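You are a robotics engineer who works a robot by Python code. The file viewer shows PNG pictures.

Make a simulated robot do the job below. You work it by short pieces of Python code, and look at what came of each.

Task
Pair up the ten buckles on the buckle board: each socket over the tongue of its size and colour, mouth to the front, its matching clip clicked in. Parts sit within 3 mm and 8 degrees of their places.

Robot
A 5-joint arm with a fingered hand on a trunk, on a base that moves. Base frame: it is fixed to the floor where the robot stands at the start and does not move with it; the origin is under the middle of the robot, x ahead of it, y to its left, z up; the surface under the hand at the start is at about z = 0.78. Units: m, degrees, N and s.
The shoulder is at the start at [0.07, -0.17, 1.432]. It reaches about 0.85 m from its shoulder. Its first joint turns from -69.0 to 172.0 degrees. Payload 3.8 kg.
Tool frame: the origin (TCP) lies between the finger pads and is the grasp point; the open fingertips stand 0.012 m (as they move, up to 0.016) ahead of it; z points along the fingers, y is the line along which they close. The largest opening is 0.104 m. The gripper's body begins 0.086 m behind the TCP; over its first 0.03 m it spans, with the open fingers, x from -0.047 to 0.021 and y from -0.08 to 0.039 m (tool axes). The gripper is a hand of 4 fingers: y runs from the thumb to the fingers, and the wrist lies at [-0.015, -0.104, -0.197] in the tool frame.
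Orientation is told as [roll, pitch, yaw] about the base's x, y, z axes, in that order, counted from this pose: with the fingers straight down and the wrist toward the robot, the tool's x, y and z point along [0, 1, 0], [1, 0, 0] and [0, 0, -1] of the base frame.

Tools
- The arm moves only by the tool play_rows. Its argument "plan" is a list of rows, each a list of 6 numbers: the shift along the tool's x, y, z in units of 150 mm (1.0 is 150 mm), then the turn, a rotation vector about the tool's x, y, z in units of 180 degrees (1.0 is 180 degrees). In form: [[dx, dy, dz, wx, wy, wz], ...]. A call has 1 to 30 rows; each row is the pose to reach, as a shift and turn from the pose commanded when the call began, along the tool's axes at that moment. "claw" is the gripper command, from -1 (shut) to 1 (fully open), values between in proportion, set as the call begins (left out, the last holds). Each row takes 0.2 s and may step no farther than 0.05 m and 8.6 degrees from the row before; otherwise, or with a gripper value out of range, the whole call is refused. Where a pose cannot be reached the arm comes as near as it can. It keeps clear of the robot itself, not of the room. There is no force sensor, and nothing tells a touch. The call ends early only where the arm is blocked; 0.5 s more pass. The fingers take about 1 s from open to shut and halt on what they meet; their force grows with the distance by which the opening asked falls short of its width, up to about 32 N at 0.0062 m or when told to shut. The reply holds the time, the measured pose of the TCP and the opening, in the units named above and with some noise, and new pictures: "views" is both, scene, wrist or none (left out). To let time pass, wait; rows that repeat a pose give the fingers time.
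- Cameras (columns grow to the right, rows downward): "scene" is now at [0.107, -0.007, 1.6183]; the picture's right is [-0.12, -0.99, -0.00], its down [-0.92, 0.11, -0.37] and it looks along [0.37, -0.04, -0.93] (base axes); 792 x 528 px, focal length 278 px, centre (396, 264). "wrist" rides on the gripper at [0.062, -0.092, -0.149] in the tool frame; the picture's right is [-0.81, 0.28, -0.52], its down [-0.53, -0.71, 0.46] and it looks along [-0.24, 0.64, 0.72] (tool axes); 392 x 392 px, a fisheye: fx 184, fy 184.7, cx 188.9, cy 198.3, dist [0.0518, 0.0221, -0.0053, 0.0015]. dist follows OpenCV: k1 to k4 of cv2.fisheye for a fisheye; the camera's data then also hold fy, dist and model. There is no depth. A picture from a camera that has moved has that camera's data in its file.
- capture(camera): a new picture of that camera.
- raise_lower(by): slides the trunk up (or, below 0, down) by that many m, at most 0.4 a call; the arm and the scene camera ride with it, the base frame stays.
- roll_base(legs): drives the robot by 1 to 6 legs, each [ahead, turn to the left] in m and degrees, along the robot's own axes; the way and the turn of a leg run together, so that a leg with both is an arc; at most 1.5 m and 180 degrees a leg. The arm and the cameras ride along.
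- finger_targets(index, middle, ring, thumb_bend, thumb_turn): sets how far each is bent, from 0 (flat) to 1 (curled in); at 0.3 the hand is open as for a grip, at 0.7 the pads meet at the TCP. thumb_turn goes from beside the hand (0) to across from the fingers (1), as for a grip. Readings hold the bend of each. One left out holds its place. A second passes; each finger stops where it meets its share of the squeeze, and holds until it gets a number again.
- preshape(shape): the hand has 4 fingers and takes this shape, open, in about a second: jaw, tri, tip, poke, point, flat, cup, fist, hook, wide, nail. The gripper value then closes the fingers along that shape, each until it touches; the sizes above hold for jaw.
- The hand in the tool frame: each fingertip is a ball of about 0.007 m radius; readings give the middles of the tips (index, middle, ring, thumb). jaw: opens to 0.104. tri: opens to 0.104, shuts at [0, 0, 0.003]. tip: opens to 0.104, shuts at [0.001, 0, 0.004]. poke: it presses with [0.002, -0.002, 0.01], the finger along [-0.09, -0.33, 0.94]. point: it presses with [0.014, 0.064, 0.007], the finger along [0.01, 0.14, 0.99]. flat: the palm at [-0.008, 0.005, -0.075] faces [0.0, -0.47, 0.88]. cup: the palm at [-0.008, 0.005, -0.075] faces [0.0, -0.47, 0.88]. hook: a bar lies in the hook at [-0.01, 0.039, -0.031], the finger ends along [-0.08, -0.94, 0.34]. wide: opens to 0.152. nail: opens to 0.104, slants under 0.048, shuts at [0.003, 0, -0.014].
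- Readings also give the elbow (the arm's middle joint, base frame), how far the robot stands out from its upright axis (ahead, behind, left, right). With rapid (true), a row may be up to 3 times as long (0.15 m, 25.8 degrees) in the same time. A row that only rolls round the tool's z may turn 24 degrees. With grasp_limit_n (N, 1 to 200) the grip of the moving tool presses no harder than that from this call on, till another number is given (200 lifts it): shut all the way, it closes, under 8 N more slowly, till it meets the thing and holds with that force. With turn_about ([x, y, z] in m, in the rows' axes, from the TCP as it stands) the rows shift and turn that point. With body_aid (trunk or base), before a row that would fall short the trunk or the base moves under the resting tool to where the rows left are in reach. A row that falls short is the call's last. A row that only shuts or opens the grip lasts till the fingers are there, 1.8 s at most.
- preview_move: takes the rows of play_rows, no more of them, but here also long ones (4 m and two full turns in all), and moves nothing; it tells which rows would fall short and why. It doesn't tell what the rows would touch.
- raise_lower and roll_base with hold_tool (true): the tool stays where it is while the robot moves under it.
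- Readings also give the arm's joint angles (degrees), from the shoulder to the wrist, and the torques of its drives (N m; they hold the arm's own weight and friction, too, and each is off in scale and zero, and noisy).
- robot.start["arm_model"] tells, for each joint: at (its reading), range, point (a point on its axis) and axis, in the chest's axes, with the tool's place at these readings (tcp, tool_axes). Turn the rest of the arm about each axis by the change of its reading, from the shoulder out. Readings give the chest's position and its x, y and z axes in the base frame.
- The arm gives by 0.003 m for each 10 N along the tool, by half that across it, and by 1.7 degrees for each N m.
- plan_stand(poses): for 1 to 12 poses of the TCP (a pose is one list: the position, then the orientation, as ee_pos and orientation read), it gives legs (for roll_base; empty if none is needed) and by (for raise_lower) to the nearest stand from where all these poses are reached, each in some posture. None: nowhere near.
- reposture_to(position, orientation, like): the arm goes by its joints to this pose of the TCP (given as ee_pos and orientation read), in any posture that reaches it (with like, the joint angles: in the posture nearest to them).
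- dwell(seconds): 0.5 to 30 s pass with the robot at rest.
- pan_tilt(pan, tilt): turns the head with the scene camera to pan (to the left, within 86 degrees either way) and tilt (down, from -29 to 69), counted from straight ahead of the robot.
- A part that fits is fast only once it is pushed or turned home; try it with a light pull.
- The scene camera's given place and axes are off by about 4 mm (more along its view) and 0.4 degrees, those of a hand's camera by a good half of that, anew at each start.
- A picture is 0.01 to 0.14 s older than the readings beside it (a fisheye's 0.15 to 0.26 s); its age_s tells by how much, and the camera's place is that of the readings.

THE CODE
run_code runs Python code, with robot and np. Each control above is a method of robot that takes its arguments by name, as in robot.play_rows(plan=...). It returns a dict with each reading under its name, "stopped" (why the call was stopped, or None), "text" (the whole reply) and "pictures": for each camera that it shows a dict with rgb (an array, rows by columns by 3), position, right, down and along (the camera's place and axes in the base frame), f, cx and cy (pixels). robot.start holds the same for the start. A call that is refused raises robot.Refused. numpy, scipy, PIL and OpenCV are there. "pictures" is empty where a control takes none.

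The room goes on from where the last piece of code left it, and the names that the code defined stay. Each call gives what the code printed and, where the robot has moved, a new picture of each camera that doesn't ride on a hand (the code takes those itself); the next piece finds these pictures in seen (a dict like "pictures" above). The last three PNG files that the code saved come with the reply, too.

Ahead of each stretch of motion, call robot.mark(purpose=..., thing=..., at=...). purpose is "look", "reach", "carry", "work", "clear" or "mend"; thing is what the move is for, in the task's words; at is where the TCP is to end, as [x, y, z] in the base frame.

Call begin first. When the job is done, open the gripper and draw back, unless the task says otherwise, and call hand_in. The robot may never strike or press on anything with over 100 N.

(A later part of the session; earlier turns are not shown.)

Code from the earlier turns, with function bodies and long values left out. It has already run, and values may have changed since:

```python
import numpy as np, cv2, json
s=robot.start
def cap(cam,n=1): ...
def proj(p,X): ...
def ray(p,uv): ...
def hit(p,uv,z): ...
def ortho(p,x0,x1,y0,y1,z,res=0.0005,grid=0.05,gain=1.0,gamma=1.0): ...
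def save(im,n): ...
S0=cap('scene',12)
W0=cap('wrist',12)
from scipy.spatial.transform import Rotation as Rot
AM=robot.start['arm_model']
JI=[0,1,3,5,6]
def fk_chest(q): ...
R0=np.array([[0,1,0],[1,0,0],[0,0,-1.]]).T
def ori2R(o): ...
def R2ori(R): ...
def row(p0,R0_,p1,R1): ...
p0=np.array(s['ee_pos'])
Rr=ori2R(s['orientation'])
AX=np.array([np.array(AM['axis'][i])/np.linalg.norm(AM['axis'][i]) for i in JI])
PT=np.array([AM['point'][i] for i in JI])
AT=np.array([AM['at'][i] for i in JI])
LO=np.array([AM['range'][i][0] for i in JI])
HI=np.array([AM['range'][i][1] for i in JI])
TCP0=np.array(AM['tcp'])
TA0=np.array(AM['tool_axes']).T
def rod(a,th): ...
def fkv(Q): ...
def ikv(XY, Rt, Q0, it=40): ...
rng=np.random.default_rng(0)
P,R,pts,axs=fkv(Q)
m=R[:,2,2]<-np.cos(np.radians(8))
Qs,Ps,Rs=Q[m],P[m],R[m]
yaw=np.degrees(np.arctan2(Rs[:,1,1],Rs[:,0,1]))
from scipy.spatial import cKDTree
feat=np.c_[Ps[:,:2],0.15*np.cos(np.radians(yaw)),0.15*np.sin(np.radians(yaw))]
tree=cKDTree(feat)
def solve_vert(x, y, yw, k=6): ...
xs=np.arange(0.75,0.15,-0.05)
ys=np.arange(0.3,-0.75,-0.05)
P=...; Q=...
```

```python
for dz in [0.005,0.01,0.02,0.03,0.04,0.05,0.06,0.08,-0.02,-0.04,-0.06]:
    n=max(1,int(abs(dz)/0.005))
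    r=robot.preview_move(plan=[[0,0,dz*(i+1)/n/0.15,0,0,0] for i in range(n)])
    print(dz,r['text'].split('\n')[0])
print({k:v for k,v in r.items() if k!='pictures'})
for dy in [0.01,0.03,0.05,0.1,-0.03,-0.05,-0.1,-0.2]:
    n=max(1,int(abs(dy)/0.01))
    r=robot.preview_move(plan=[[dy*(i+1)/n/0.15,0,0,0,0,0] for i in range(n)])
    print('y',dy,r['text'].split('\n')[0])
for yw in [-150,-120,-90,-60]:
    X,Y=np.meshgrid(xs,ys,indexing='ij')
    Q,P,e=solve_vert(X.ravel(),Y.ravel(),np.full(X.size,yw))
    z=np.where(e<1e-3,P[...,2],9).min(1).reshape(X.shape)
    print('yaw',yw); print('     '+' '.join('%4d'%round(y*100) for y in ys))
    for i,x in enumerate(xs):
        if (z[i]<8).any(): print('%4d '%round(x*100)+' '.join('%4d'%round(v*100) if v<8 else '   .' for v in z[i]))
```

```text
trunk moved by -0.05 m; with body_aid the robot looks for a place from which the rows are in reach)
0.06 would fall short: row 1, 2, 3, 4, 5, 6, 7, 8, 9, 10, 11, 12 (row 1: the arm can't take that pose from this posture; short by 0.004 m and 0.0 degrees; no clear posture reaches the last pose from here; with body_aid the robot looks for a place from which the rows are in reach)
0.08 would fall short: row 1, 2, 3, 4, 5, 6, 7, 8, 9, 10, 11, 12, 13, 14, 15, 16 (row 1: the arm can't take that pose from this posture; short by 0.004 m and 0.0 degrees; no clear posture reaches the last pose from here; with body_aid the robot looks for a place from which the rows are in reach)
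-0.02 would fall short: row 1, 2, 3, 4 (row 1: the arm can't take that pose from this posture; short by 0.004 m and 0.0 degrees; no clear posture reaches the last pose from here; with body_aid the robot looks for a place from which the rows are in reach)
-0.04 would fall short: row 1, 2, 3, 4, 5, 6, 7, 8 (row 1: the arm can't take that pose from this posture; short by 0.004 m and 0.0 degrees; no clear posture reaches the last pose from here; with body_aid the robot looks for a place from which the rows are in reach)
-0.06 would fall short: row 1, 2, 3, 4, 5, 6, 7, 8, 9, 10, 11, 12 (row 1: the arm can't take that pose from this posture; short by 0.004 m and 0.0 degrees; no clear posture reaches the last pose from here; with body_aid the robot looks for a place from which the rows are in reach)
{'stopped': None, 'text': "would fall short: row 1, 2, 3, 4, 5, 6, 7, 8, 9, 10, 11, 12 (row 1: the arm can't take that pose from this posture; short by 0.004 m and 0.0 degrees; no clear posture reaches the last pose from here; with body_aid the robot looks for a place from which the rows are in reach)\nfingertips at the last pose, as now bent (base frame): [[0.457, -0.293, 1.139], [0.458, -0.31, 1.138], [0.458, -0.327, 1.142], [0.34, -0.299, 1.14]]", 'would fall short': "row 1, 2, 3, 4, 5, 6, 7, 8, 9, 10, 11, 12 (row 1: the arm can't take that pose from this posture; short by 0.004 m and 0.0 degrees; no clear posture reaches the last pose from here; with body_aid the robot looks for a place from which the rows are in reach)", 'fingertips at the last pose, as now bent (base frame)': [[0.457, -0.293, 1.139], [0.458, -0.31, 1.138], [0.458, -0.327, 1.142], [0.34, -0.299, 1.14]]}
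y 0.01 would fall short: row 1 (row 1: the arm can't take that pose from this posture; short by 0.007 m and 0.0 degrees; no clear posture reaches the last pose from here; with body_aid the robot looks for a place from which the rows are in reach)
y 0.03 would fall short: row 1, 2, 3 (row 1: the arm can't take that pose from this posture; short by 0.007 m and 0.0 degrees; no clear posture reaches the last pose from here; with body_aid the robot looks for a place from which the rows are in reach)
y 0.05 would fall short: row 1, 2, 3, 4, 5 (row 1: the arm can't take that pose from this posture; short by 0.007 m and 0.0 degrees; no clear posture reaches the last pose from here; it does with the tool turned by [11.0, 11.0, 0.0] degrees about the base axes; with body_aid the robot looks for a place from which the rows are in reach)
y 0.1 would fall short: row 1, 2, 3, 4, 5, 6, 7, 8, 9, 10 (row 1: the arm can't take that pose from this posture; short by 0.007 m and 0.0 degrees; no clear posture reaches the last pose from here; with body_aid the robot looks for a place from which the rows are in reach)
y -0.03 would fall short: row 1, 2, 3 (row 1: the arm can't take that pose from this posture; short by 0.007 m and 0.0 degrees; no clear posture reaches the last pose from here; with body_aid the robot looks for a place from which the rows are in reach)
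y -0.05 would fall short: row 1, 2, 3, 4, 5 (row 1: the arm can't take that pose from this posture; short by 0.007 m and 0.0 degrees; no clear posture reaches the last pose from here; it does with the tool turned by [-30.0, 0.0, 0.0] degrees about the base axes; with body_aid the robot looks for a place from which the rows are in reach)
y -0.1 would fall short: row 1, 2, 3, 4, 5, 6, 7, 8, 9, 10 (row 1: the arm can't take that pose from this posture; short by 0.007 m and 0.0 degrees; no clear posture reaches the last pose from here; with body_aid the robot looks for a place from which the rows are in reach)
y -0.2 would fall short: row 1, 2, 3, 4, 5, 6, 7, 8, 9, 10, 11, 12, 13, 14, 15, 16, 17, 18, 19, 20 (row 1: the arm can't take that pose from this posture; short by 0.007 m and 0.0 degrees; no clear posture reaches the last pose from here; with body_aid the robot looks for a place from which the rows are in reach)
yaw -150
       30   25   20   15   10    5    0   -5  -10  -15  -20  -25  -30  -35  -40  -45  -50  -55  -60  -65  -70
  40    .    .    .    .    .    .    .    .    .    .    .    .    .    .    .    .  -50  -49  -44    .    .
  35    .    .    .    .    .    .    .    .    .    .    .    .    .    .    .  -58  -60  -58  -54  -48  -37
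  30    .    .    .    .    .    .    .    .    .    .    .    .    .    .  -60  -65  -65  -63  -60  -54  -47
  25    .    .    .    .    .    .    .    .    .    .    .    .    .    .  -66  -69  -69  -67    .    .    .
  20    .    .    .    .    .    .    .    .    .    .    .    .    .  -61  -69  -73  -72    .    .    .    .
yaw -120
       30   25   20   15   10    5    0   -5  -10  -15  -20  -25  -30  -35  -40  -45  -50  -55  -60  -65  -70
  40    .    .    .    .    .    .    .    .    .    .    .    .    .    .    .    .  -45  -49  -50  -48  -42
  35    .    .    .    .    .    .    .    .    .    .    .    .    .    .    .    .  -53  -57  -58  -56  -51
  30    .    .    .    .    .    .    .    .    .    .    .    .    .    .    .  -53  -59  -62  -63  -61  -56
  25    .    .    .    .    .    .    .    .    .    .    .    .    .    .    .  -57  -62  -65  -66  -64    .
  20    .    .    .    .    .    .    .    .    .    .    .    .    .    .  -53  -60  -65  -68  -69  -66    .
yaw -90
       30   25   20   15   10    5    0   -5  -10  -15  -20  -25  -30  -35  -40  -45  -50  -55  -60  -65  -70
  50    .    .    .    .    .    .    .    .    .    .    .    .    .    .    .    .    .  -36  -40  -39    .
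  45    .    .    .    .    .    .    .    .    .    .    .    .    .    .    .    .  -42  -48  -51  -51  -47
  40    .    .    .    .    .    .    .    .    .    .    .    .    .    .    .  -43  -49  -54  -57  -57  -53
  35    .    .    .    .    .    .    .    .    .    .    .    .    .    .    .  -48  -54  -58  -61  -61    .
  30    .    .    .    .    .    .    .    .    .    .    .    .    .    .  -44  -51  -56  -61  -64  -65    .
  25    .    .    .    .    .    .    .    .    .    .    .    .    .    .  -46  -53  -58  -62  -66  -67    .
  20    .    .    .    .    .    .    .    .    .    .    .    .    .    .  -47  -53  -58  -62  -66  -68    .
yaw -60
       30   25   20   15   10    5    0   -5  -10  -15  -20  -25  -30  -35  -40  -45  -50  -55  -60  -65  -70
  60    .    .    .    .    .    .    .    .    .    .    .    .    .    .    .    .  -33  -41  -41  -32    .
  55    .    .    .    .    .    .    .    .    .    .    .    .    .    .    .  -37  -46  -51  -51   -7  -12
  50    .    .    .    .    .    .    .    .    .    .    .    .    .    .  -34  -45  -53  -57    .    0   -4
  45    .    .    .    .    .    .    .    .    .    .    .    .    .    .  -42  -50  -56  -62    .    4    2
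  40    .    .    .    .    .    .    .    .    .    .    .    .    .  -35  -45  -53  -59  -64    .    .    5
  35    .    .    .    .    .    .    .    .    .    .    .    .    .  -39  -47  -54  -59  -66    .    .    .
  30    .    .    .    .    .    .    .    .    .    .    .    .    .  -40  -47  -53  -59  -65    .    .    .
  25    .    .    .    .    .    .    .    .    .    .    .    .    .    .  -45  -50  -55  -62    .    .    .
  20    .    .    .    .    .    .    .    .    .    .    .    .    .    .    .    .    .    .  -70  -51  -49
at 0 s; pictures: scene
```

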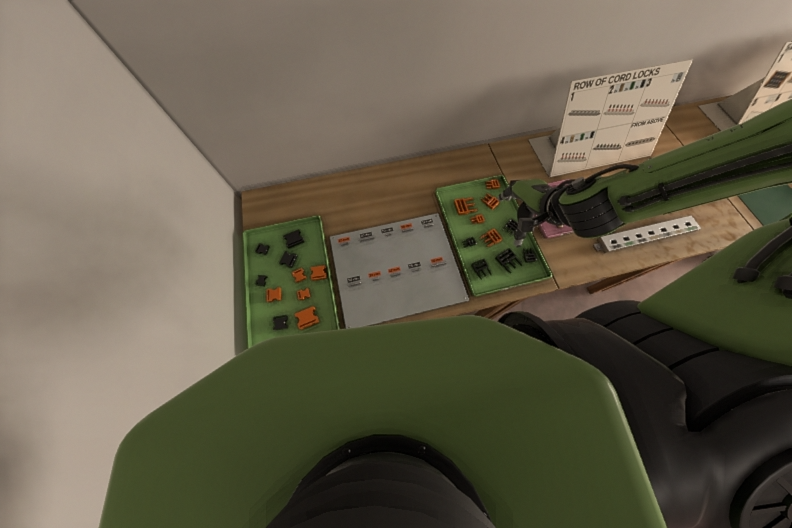

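```python
TH=np.radians(7.0)
def toT(P):
    P=np.asarray(P,float);c,s_=np.cos(TH),np.sin(TH)
    return np.stack([c*P[...,0]+s_*P[...,1],-s_*P[...,0]+c*P[...,1]]+([P[...,2]] if P.shape[-1]==3 else []),-1)
def fromT(P):
    P=np.asarray(P,float);c,s_=np.cos(TH),np.sin(TH)
    return np.stack([c*P[...,0]-s_*P[...,1],s_*P[...,0]+c*P[...,1]]+([P[...,2]] if P.shape[-1]==3 else []),-1)
def orthoT(p,u0,u1,v0,v1,z,res=0.0005,grid=0.05,gain=1.0,gamma=1.0):
    us=np.arange(u1,u0,-res);vs=np.arange(v1,v0,-res)
    X=fromT(np.stack(np.broadcast_arrays(us[:,None],vs[None,:],z),-1))
    uv=proj(p,X).astype(np.float32)
    im=cv2.remap(p['rgb'].astype(np.float32),uv[...,0],uv[...,1],cv2.INTER_CUBIC)
    im=np.clip(255*(np.clip(im*gain,0,255)/255)**gamma,0,255).astype(np.uint8).copy()
    if grid:
        for x in np.arange(np.ceil(u0/grid)*grid,u1,grid):
            r=int(round((u1-x)/res)); cv2.line(im,(0,r),(12,r),(255,255,0),1); cv2.putText(im,'%.3f'%x,(14,r+4),0,0.4,(255,255,0),1)
        for y in np.arange(np.ceil(v0/grid)*grid,v1,grid):
            c=int(round((v1-y)/res)); cv2.line(im,(c,0),(c,12),(255,255,0),1); cv2.putText(im,'%.3f'%y,(c-18,24),0,0.4,(255,255,0),1)
    return im
save(orthoT(S0,0.1,1.0,-1.3,0.6,0.78,res=0.001,grid=0.1,gain=1.5),'a.png')
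im=np.clip(255*(W0['rgb']/255)**0.7,0,255)
save(cv2.resize(im,None,fx=3,fy=3,interpolation=cv2.INTER_CUBIC),'w.png')
im=np.clip(255*(S0['rgb']/255)**0.6,0,255)
save(cv2.resize(im,None,fx=2,fy=2,interpolation=cv2.INTER_CUBIC),'b.png')
for uv in [(70,0),(236,190),(150,97)]:
    d=toT(ray(S0,np.array(uv,float)));print(uv,d,d[1]/d[0])
print(toT(S0['position']))
```

```text
(70, 0) [ 0.82644269  0.46590313 -0.31611194] 0.5637452454701594
(236, 190) [ 0.62425078  0.3486242  -0.6991224 ] 0.5584681890315105
(150, 97) [ 0.76059722  0.43720222 -0.47994383] 0.5748143821795658
[ 0.10534935 -0.01998784  1.6183    ]
at 0 s; pictures: a.png, w.png, b.png
```

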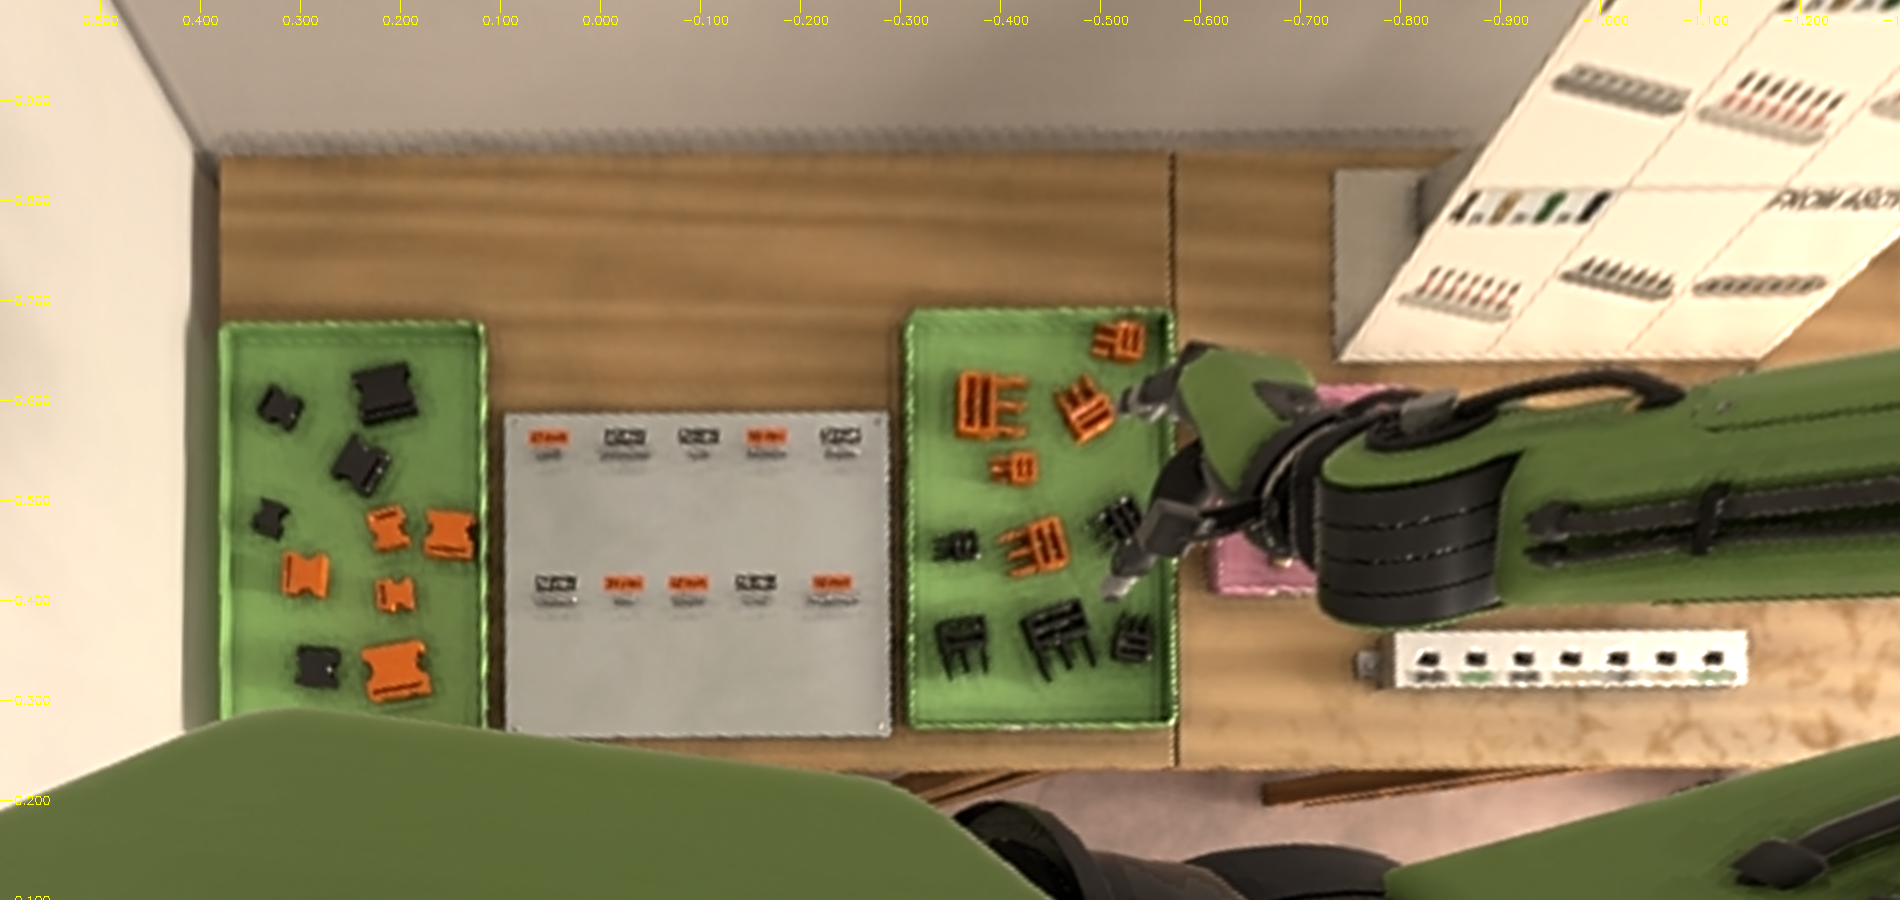

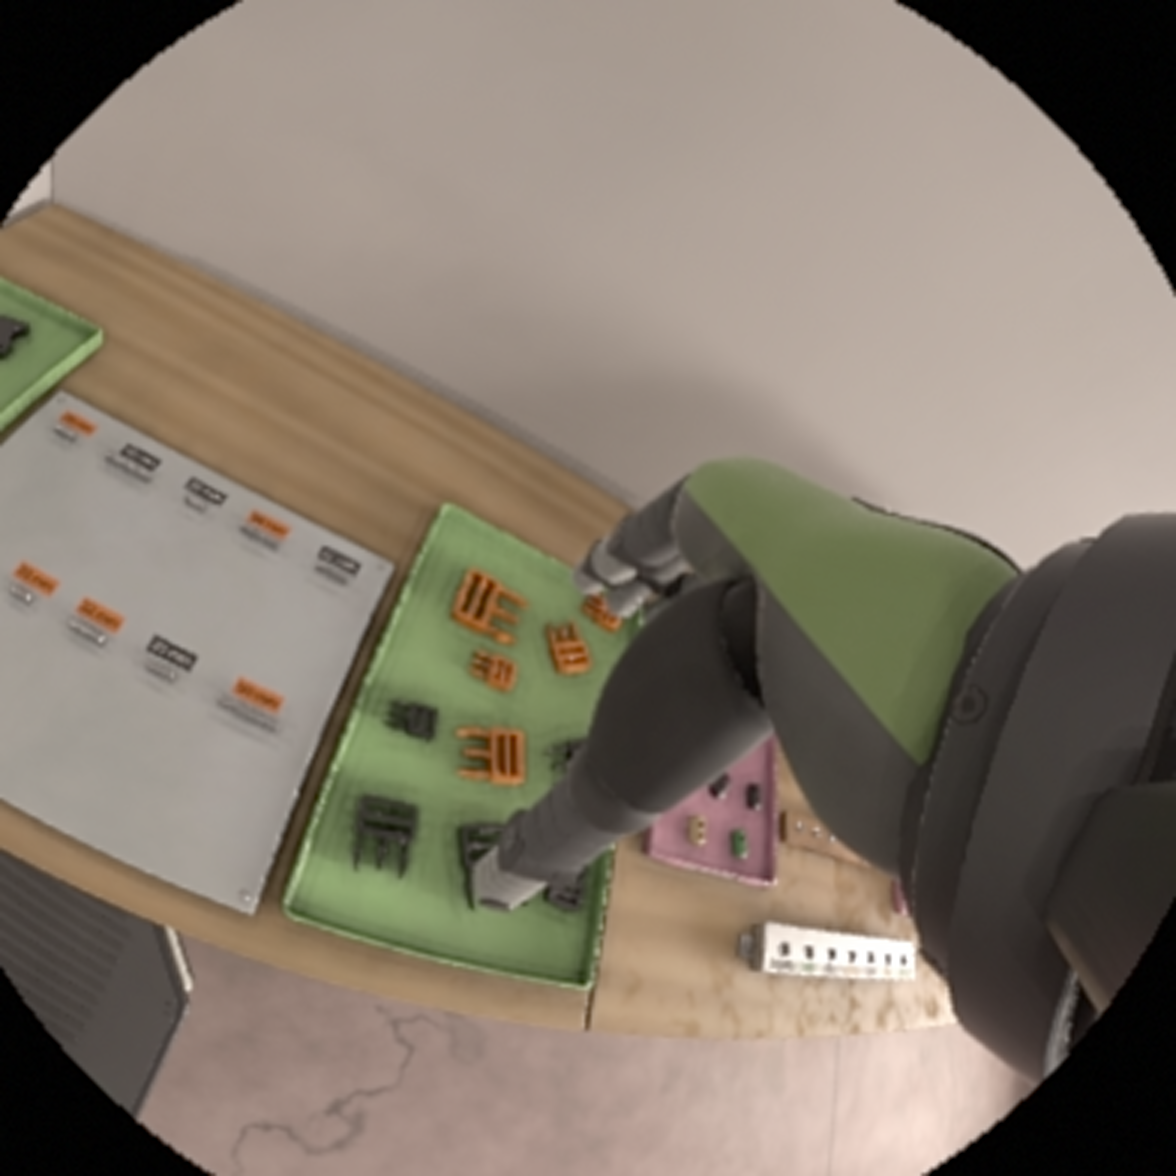

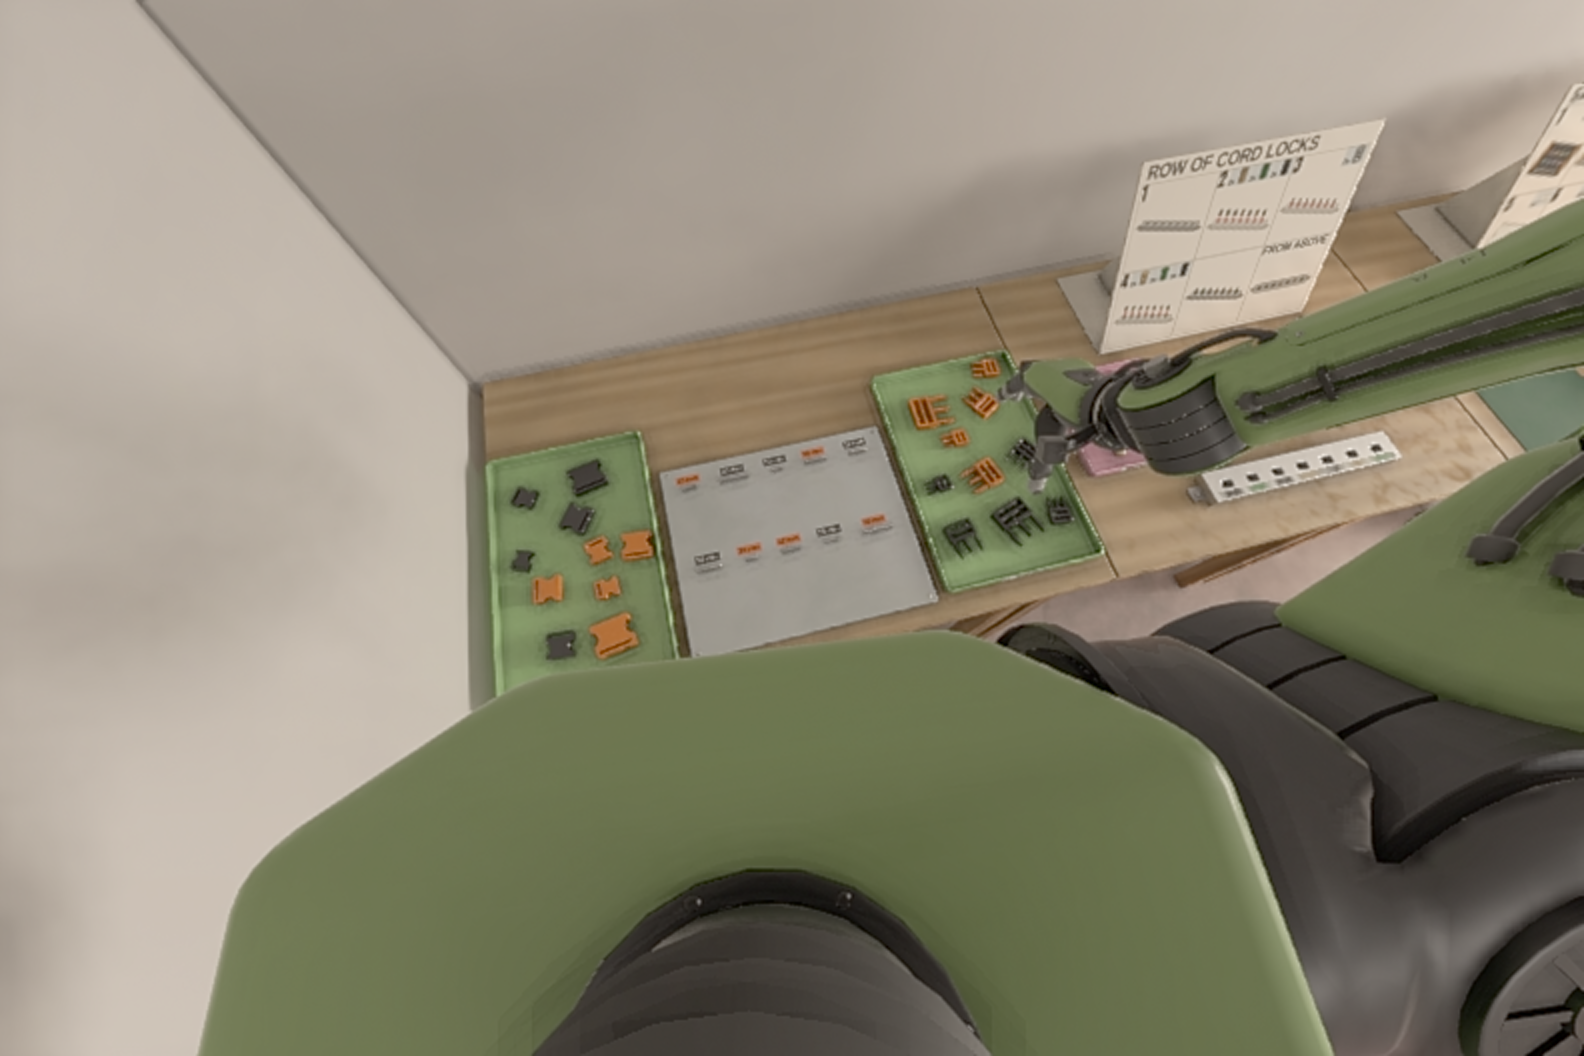

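```python
for z in [0.15,0.2,0.25,0.3,0.35,0.4]:
    print(z,[hit(W0,np.array(uv)/3-0.33,z)[:2].round(3).tolist() for uv in [(172,925),(191,992),(137,1110),(160,925),(183,995)]])
save(ortho(W0,-0.2,0.5,-0.7,0.3,0.25,res=0.001,gamma=0.6),'a.png')
for pose in [[0.4,0.25,0.8,0,0,90],[0.5,0.3,0.8,0,0,90],[0.4,0.2,0.8,0,0,45],[0.4,-0.1,0.8,0,0,97],[0.4,-0.1,0.8,0,0,-83],[0.4,-0.35,0.8,0,0,-83],[0.4,-0.35,0.8,0,0,97],[0.55,-0.35,0.8,0,0,7],[0.65,-0.35,0.8,0,0,7]]:
    print(pose,robot.plan_stand(poses=[pose])['text'].replace('\n',' '))
```

```text
0.15 [[0.189, -0.166], [0.105, -0.243], [-0.113, -0.244], [0.179, -0.148], [0.094, -0.233]]
0.2 [[0.194, -0.169], [0.114, -0.242], [-0.093, -0.244], [0.185, -0.152], [0.104, -0.233]]
0.25 [[0.2, -0.172], [0.123, -0.242], [-0.074, -0.244], [0.191, -0.156], [0.114, -0.233]]
0.3 [[0.205, -0.176], [0.133, -0.242], [-0.055, -0.243], [0.197, -0.161], [0.124, -0.234]]
0.35 [[0.21, -0.179], [0.142, -0.242], [-0.035, -0.243], [0.202, -0.165], [0.133, -0.234]]
0.4 [[0.216, -0.182], [0.151, -0.241], [-0.016, -0.243], [0.208, -0.169], [0.143, -0.234]]
[0.4, 0.25, 0.8, 0, 0, 90] legs: [[-0.075, 0.0], [0.0, 90.0]] by: -0.1
[0.5, 0.3, 0.8, 0, 0, 90] legs: [[0.0, 60.0]] by: -0.4
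[0.4, 0.2, 0.8, 0, 0, 45] legs: [[0.0, 60.0]] by: -0.1
[0.4, -0.1, 0.8, 0, 0, 97] legs: [[0.0, 45.0], [0.1061, 0.0], [0.0, -45.0]] by: -0.4
[0.4, -0.1, 0.8, 0, 0, -83] legs: [[0.0, 45.0], [0.1061, 0.0], [0.0, 15.0]] by: 0.0
[0.4, -0.35, 0.8, 0, 0, -83] legs: [[0.0, 30.0]] by: 0.0
[0.4, -0.35, 0.8, 0, 0, 97] legs: [[0.0, -90.0], [0.075, 0.0], [0.0, 105.0]] by: -0.2
[0.55, -0.35, 0.8, 0, 0, 7] legs: [[0.0, -26.6], [0.1677, 0.0], [0.0, 26.6]] by: -0.3
[0.65, -0.35, 0.8, 0, 0, 7] legs: [[0.0, -90.0], [0.075, 0.0], [0.0, 105.0]] by: -0.3
at 0 s; pictures: scene, a.png
```

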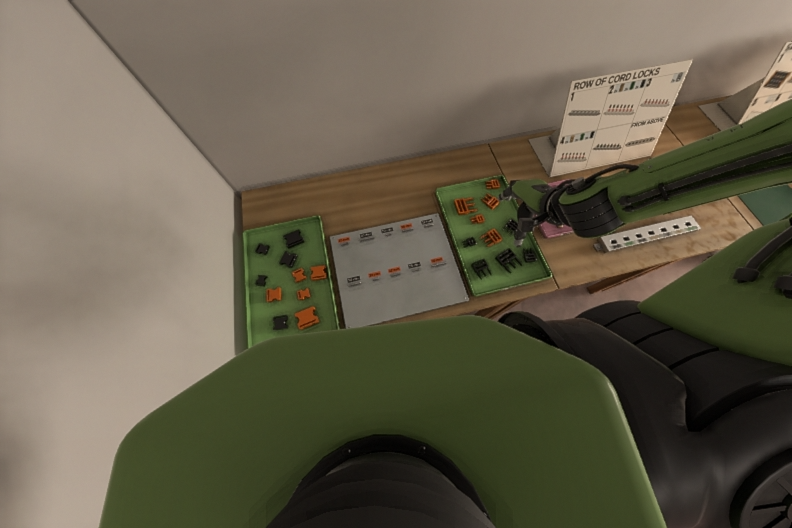

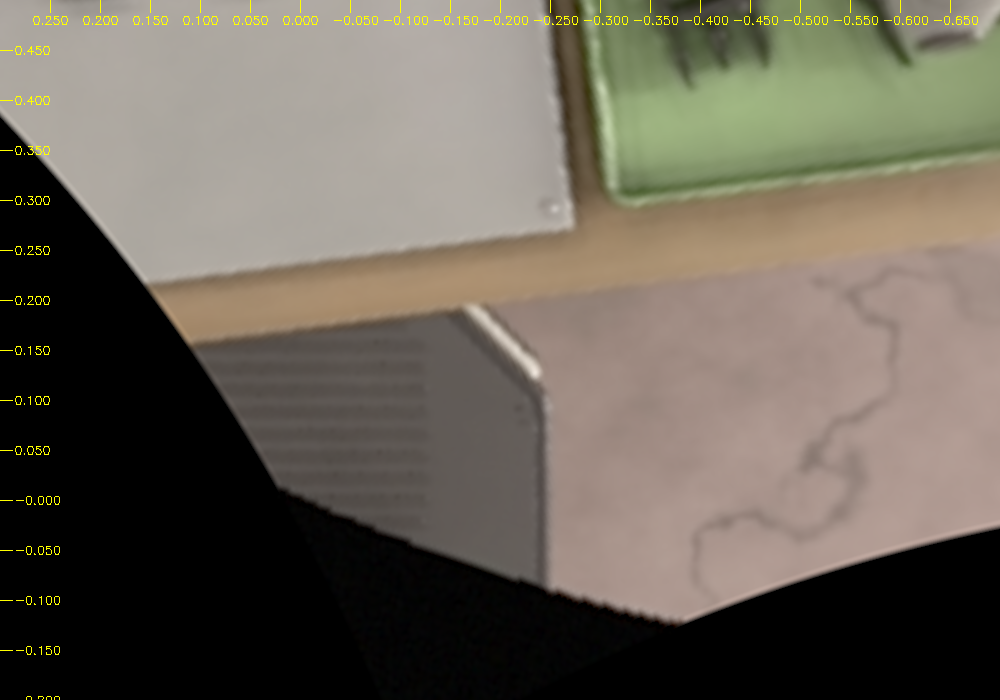

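```python
import pickle
LOG=[];PICS={}
KEYS=['clock','ee_pos','orientation','gripper_width','joint angles','joint torques','robot x, y, heading','chest position','trunk travel left (down, up)']
def note_r(r,tag,show=True):
    global LAST
    d={k:v for k,v in r.items() if k not in('pictures','text')};d['tag']=tag;LOG.append(d);LAST=d
    if show:
        print(tag,'| t',d.get('clock'),'stop',d.get('stopped'),'ee',d['ee_pos'],d['orientation'],'w',d['gripper_width'],'\n   q',[d['joint angles'][i] for i in JI],'tq',[d['joint torques'][i] for i in JI],'base',d['robot x, y, heading'],'chest',d['chest position'])
    return d
def snap(name,cam,n=6):
    p=cap(cam,n);p.pop('all');p['read']=LAST;PICS[name]=p;return p
note_r(robot.start,'start',False)
for nm,p in [('S0',S0),('W0',W0)]:
    p.pop('all',None);p['read']=LAST;PICS[nm]=p
robot.mark(purpose='reach',thing='sockets in the left tray',at=[0.399,-0.30,0.88])
r=robot.raise_lower(by=-0.2);print(r['text']);note_r(r,'lower')
S1=snap('S1','scene',3);W1=snap('W1','wrist',12)
print(W1['position'],W1['along'],S1['position'])
save(orthoT(S1,0.22,0.72,-0.6,0.4,0.785,gain=1.5,gamma=0.8),'a.png')
save(cv2.resize(np.clip(255*(W1['rgb']/255)**0.8,0,255),None,fx=3,fy=3,interpolation=cv2.INTER_CUBIC),'w.png')
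```

```text
clock: 2.6
ee_pos: [0.3987, -0.2981, 0.8816]
orientation: [0.1, 0.0, 0.1]
gripper_width: 0.1035
shape: jaw
bend: [0.3, 0.3, 0.3, 0.3, 0.97]
fingertips: [[0.0065, 0.0586, 0.003], [-0.0108, 0.0583, 0.004], [-0.0279, 0.0588, 0.0], [-0.0007, -0.0587, 0.002]]
joint angles: [-53.0, 121.1, 0.0, 133.0, 0.0, -43.0, 121.2]
joint torques: [9.07, 6.57, 0.19, 0.59, -0.11, -0.4, 0.15]
elbow: [0.2268, -0.4608, 1.3159]
trunk travel left (down, up): [-0.685, 0.255]
robot x, y, heading: [-0.0007, 0.0037, 0.2]
stands out: [0.475, 0.272, 0.309, 0.541]
chest position: [0.0009, -0.0015, 1.2316]
chest axes: [[1.0, 0.0, 0.0001], [0.0, 1.0, 0.0007], [-0.0001, -0.0007, 1.0]]
head pan, tilt: [-6.7, 68.0]
lower | t 2.6 stop None ee [0.3987, -0.2981, 0.8816] [0.1, 0.0, 0.1] w 0.1035 
   q [-53.0, 121.1, 133.0, -43.0, 121.2] tq [9.07, 6.57, 0.59, -0.4, 0.15] base [-0.0007, 0.0037, 0.2] chest [0.0009, -0.0015, 1.2316]
[ 0.3067 -0.2369  1.0303] [ 0.6448 -0.242  -0.725 ] [ 0.1069 -0.0076  1.4177]
at 3 s; pictures: scene, a.png, w.png
```

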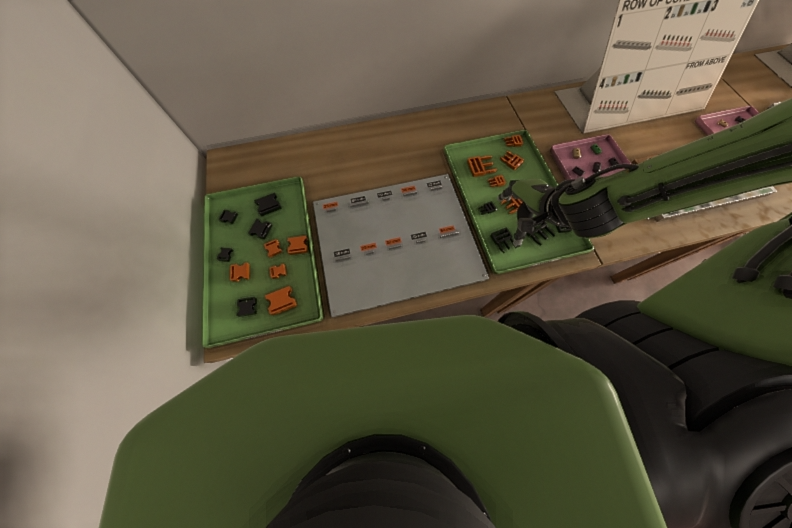

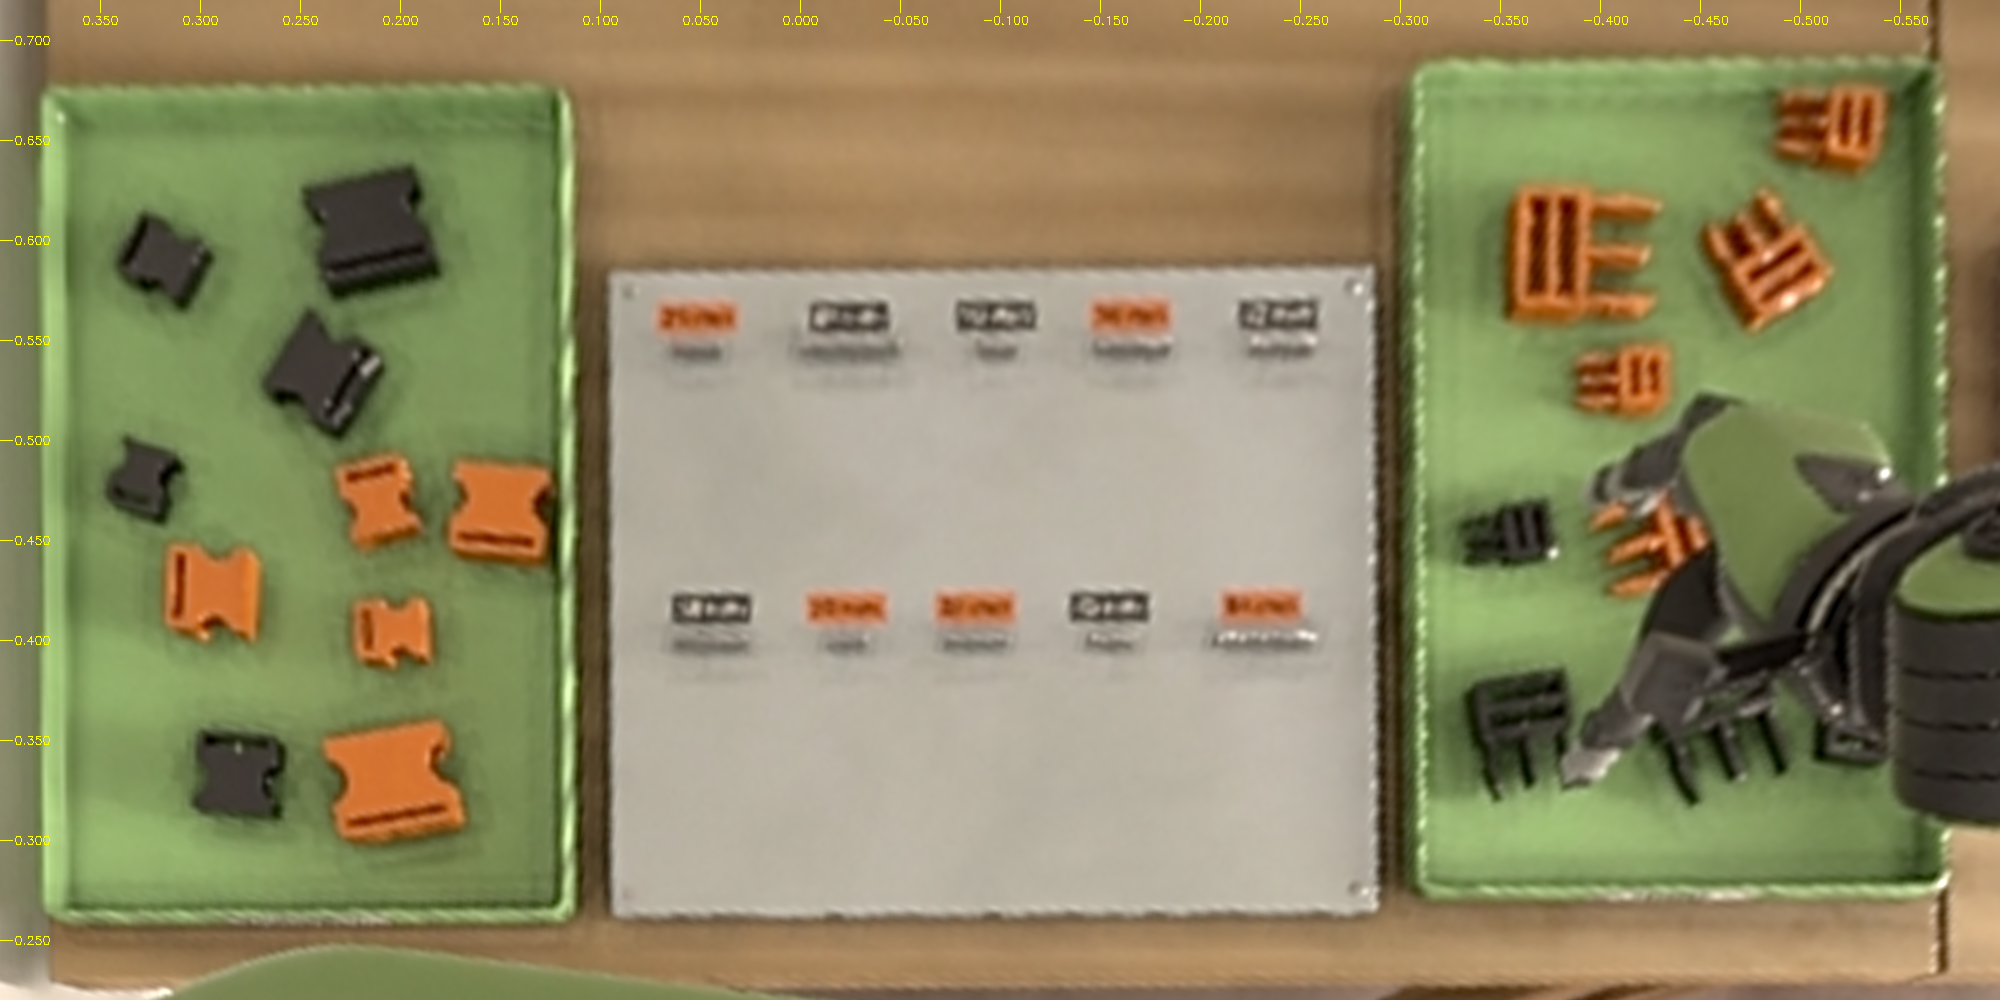

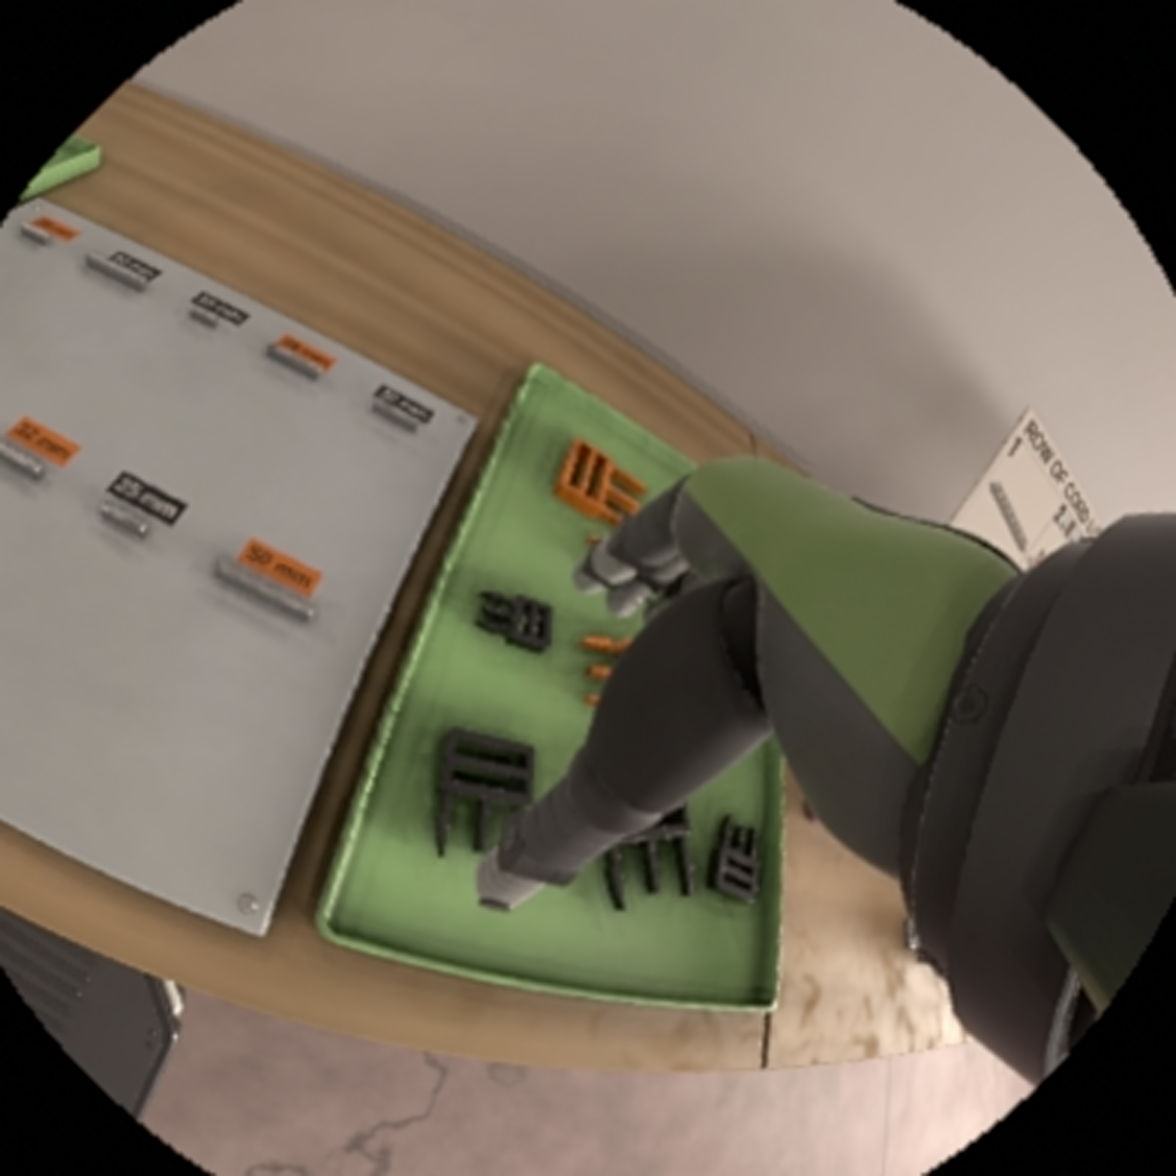

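```python
save(orthoT(S1,0.28,0.66,0.10,0.38,0.79,res=0.0003,grid=0.02,gain=1.6,gamma=0.55),'a.png')
def crop(p,x0,x1,y0,y1,k=8,gamma=0.8,gain=1.0):
    im=np.clip(255*(np.clip(p['rgb'][y0:y1,x0:x1]*gain,0,255)/255)**gamma,0,255)
    return cv2.resize(im,None,fx=k,fy=k,interpolation=cv2.INTER_CUBIC)
save(crop(W1,0,200,110,300,7),'w.png')
```

```text
at 3 s; pictures: a.png, w.png
```

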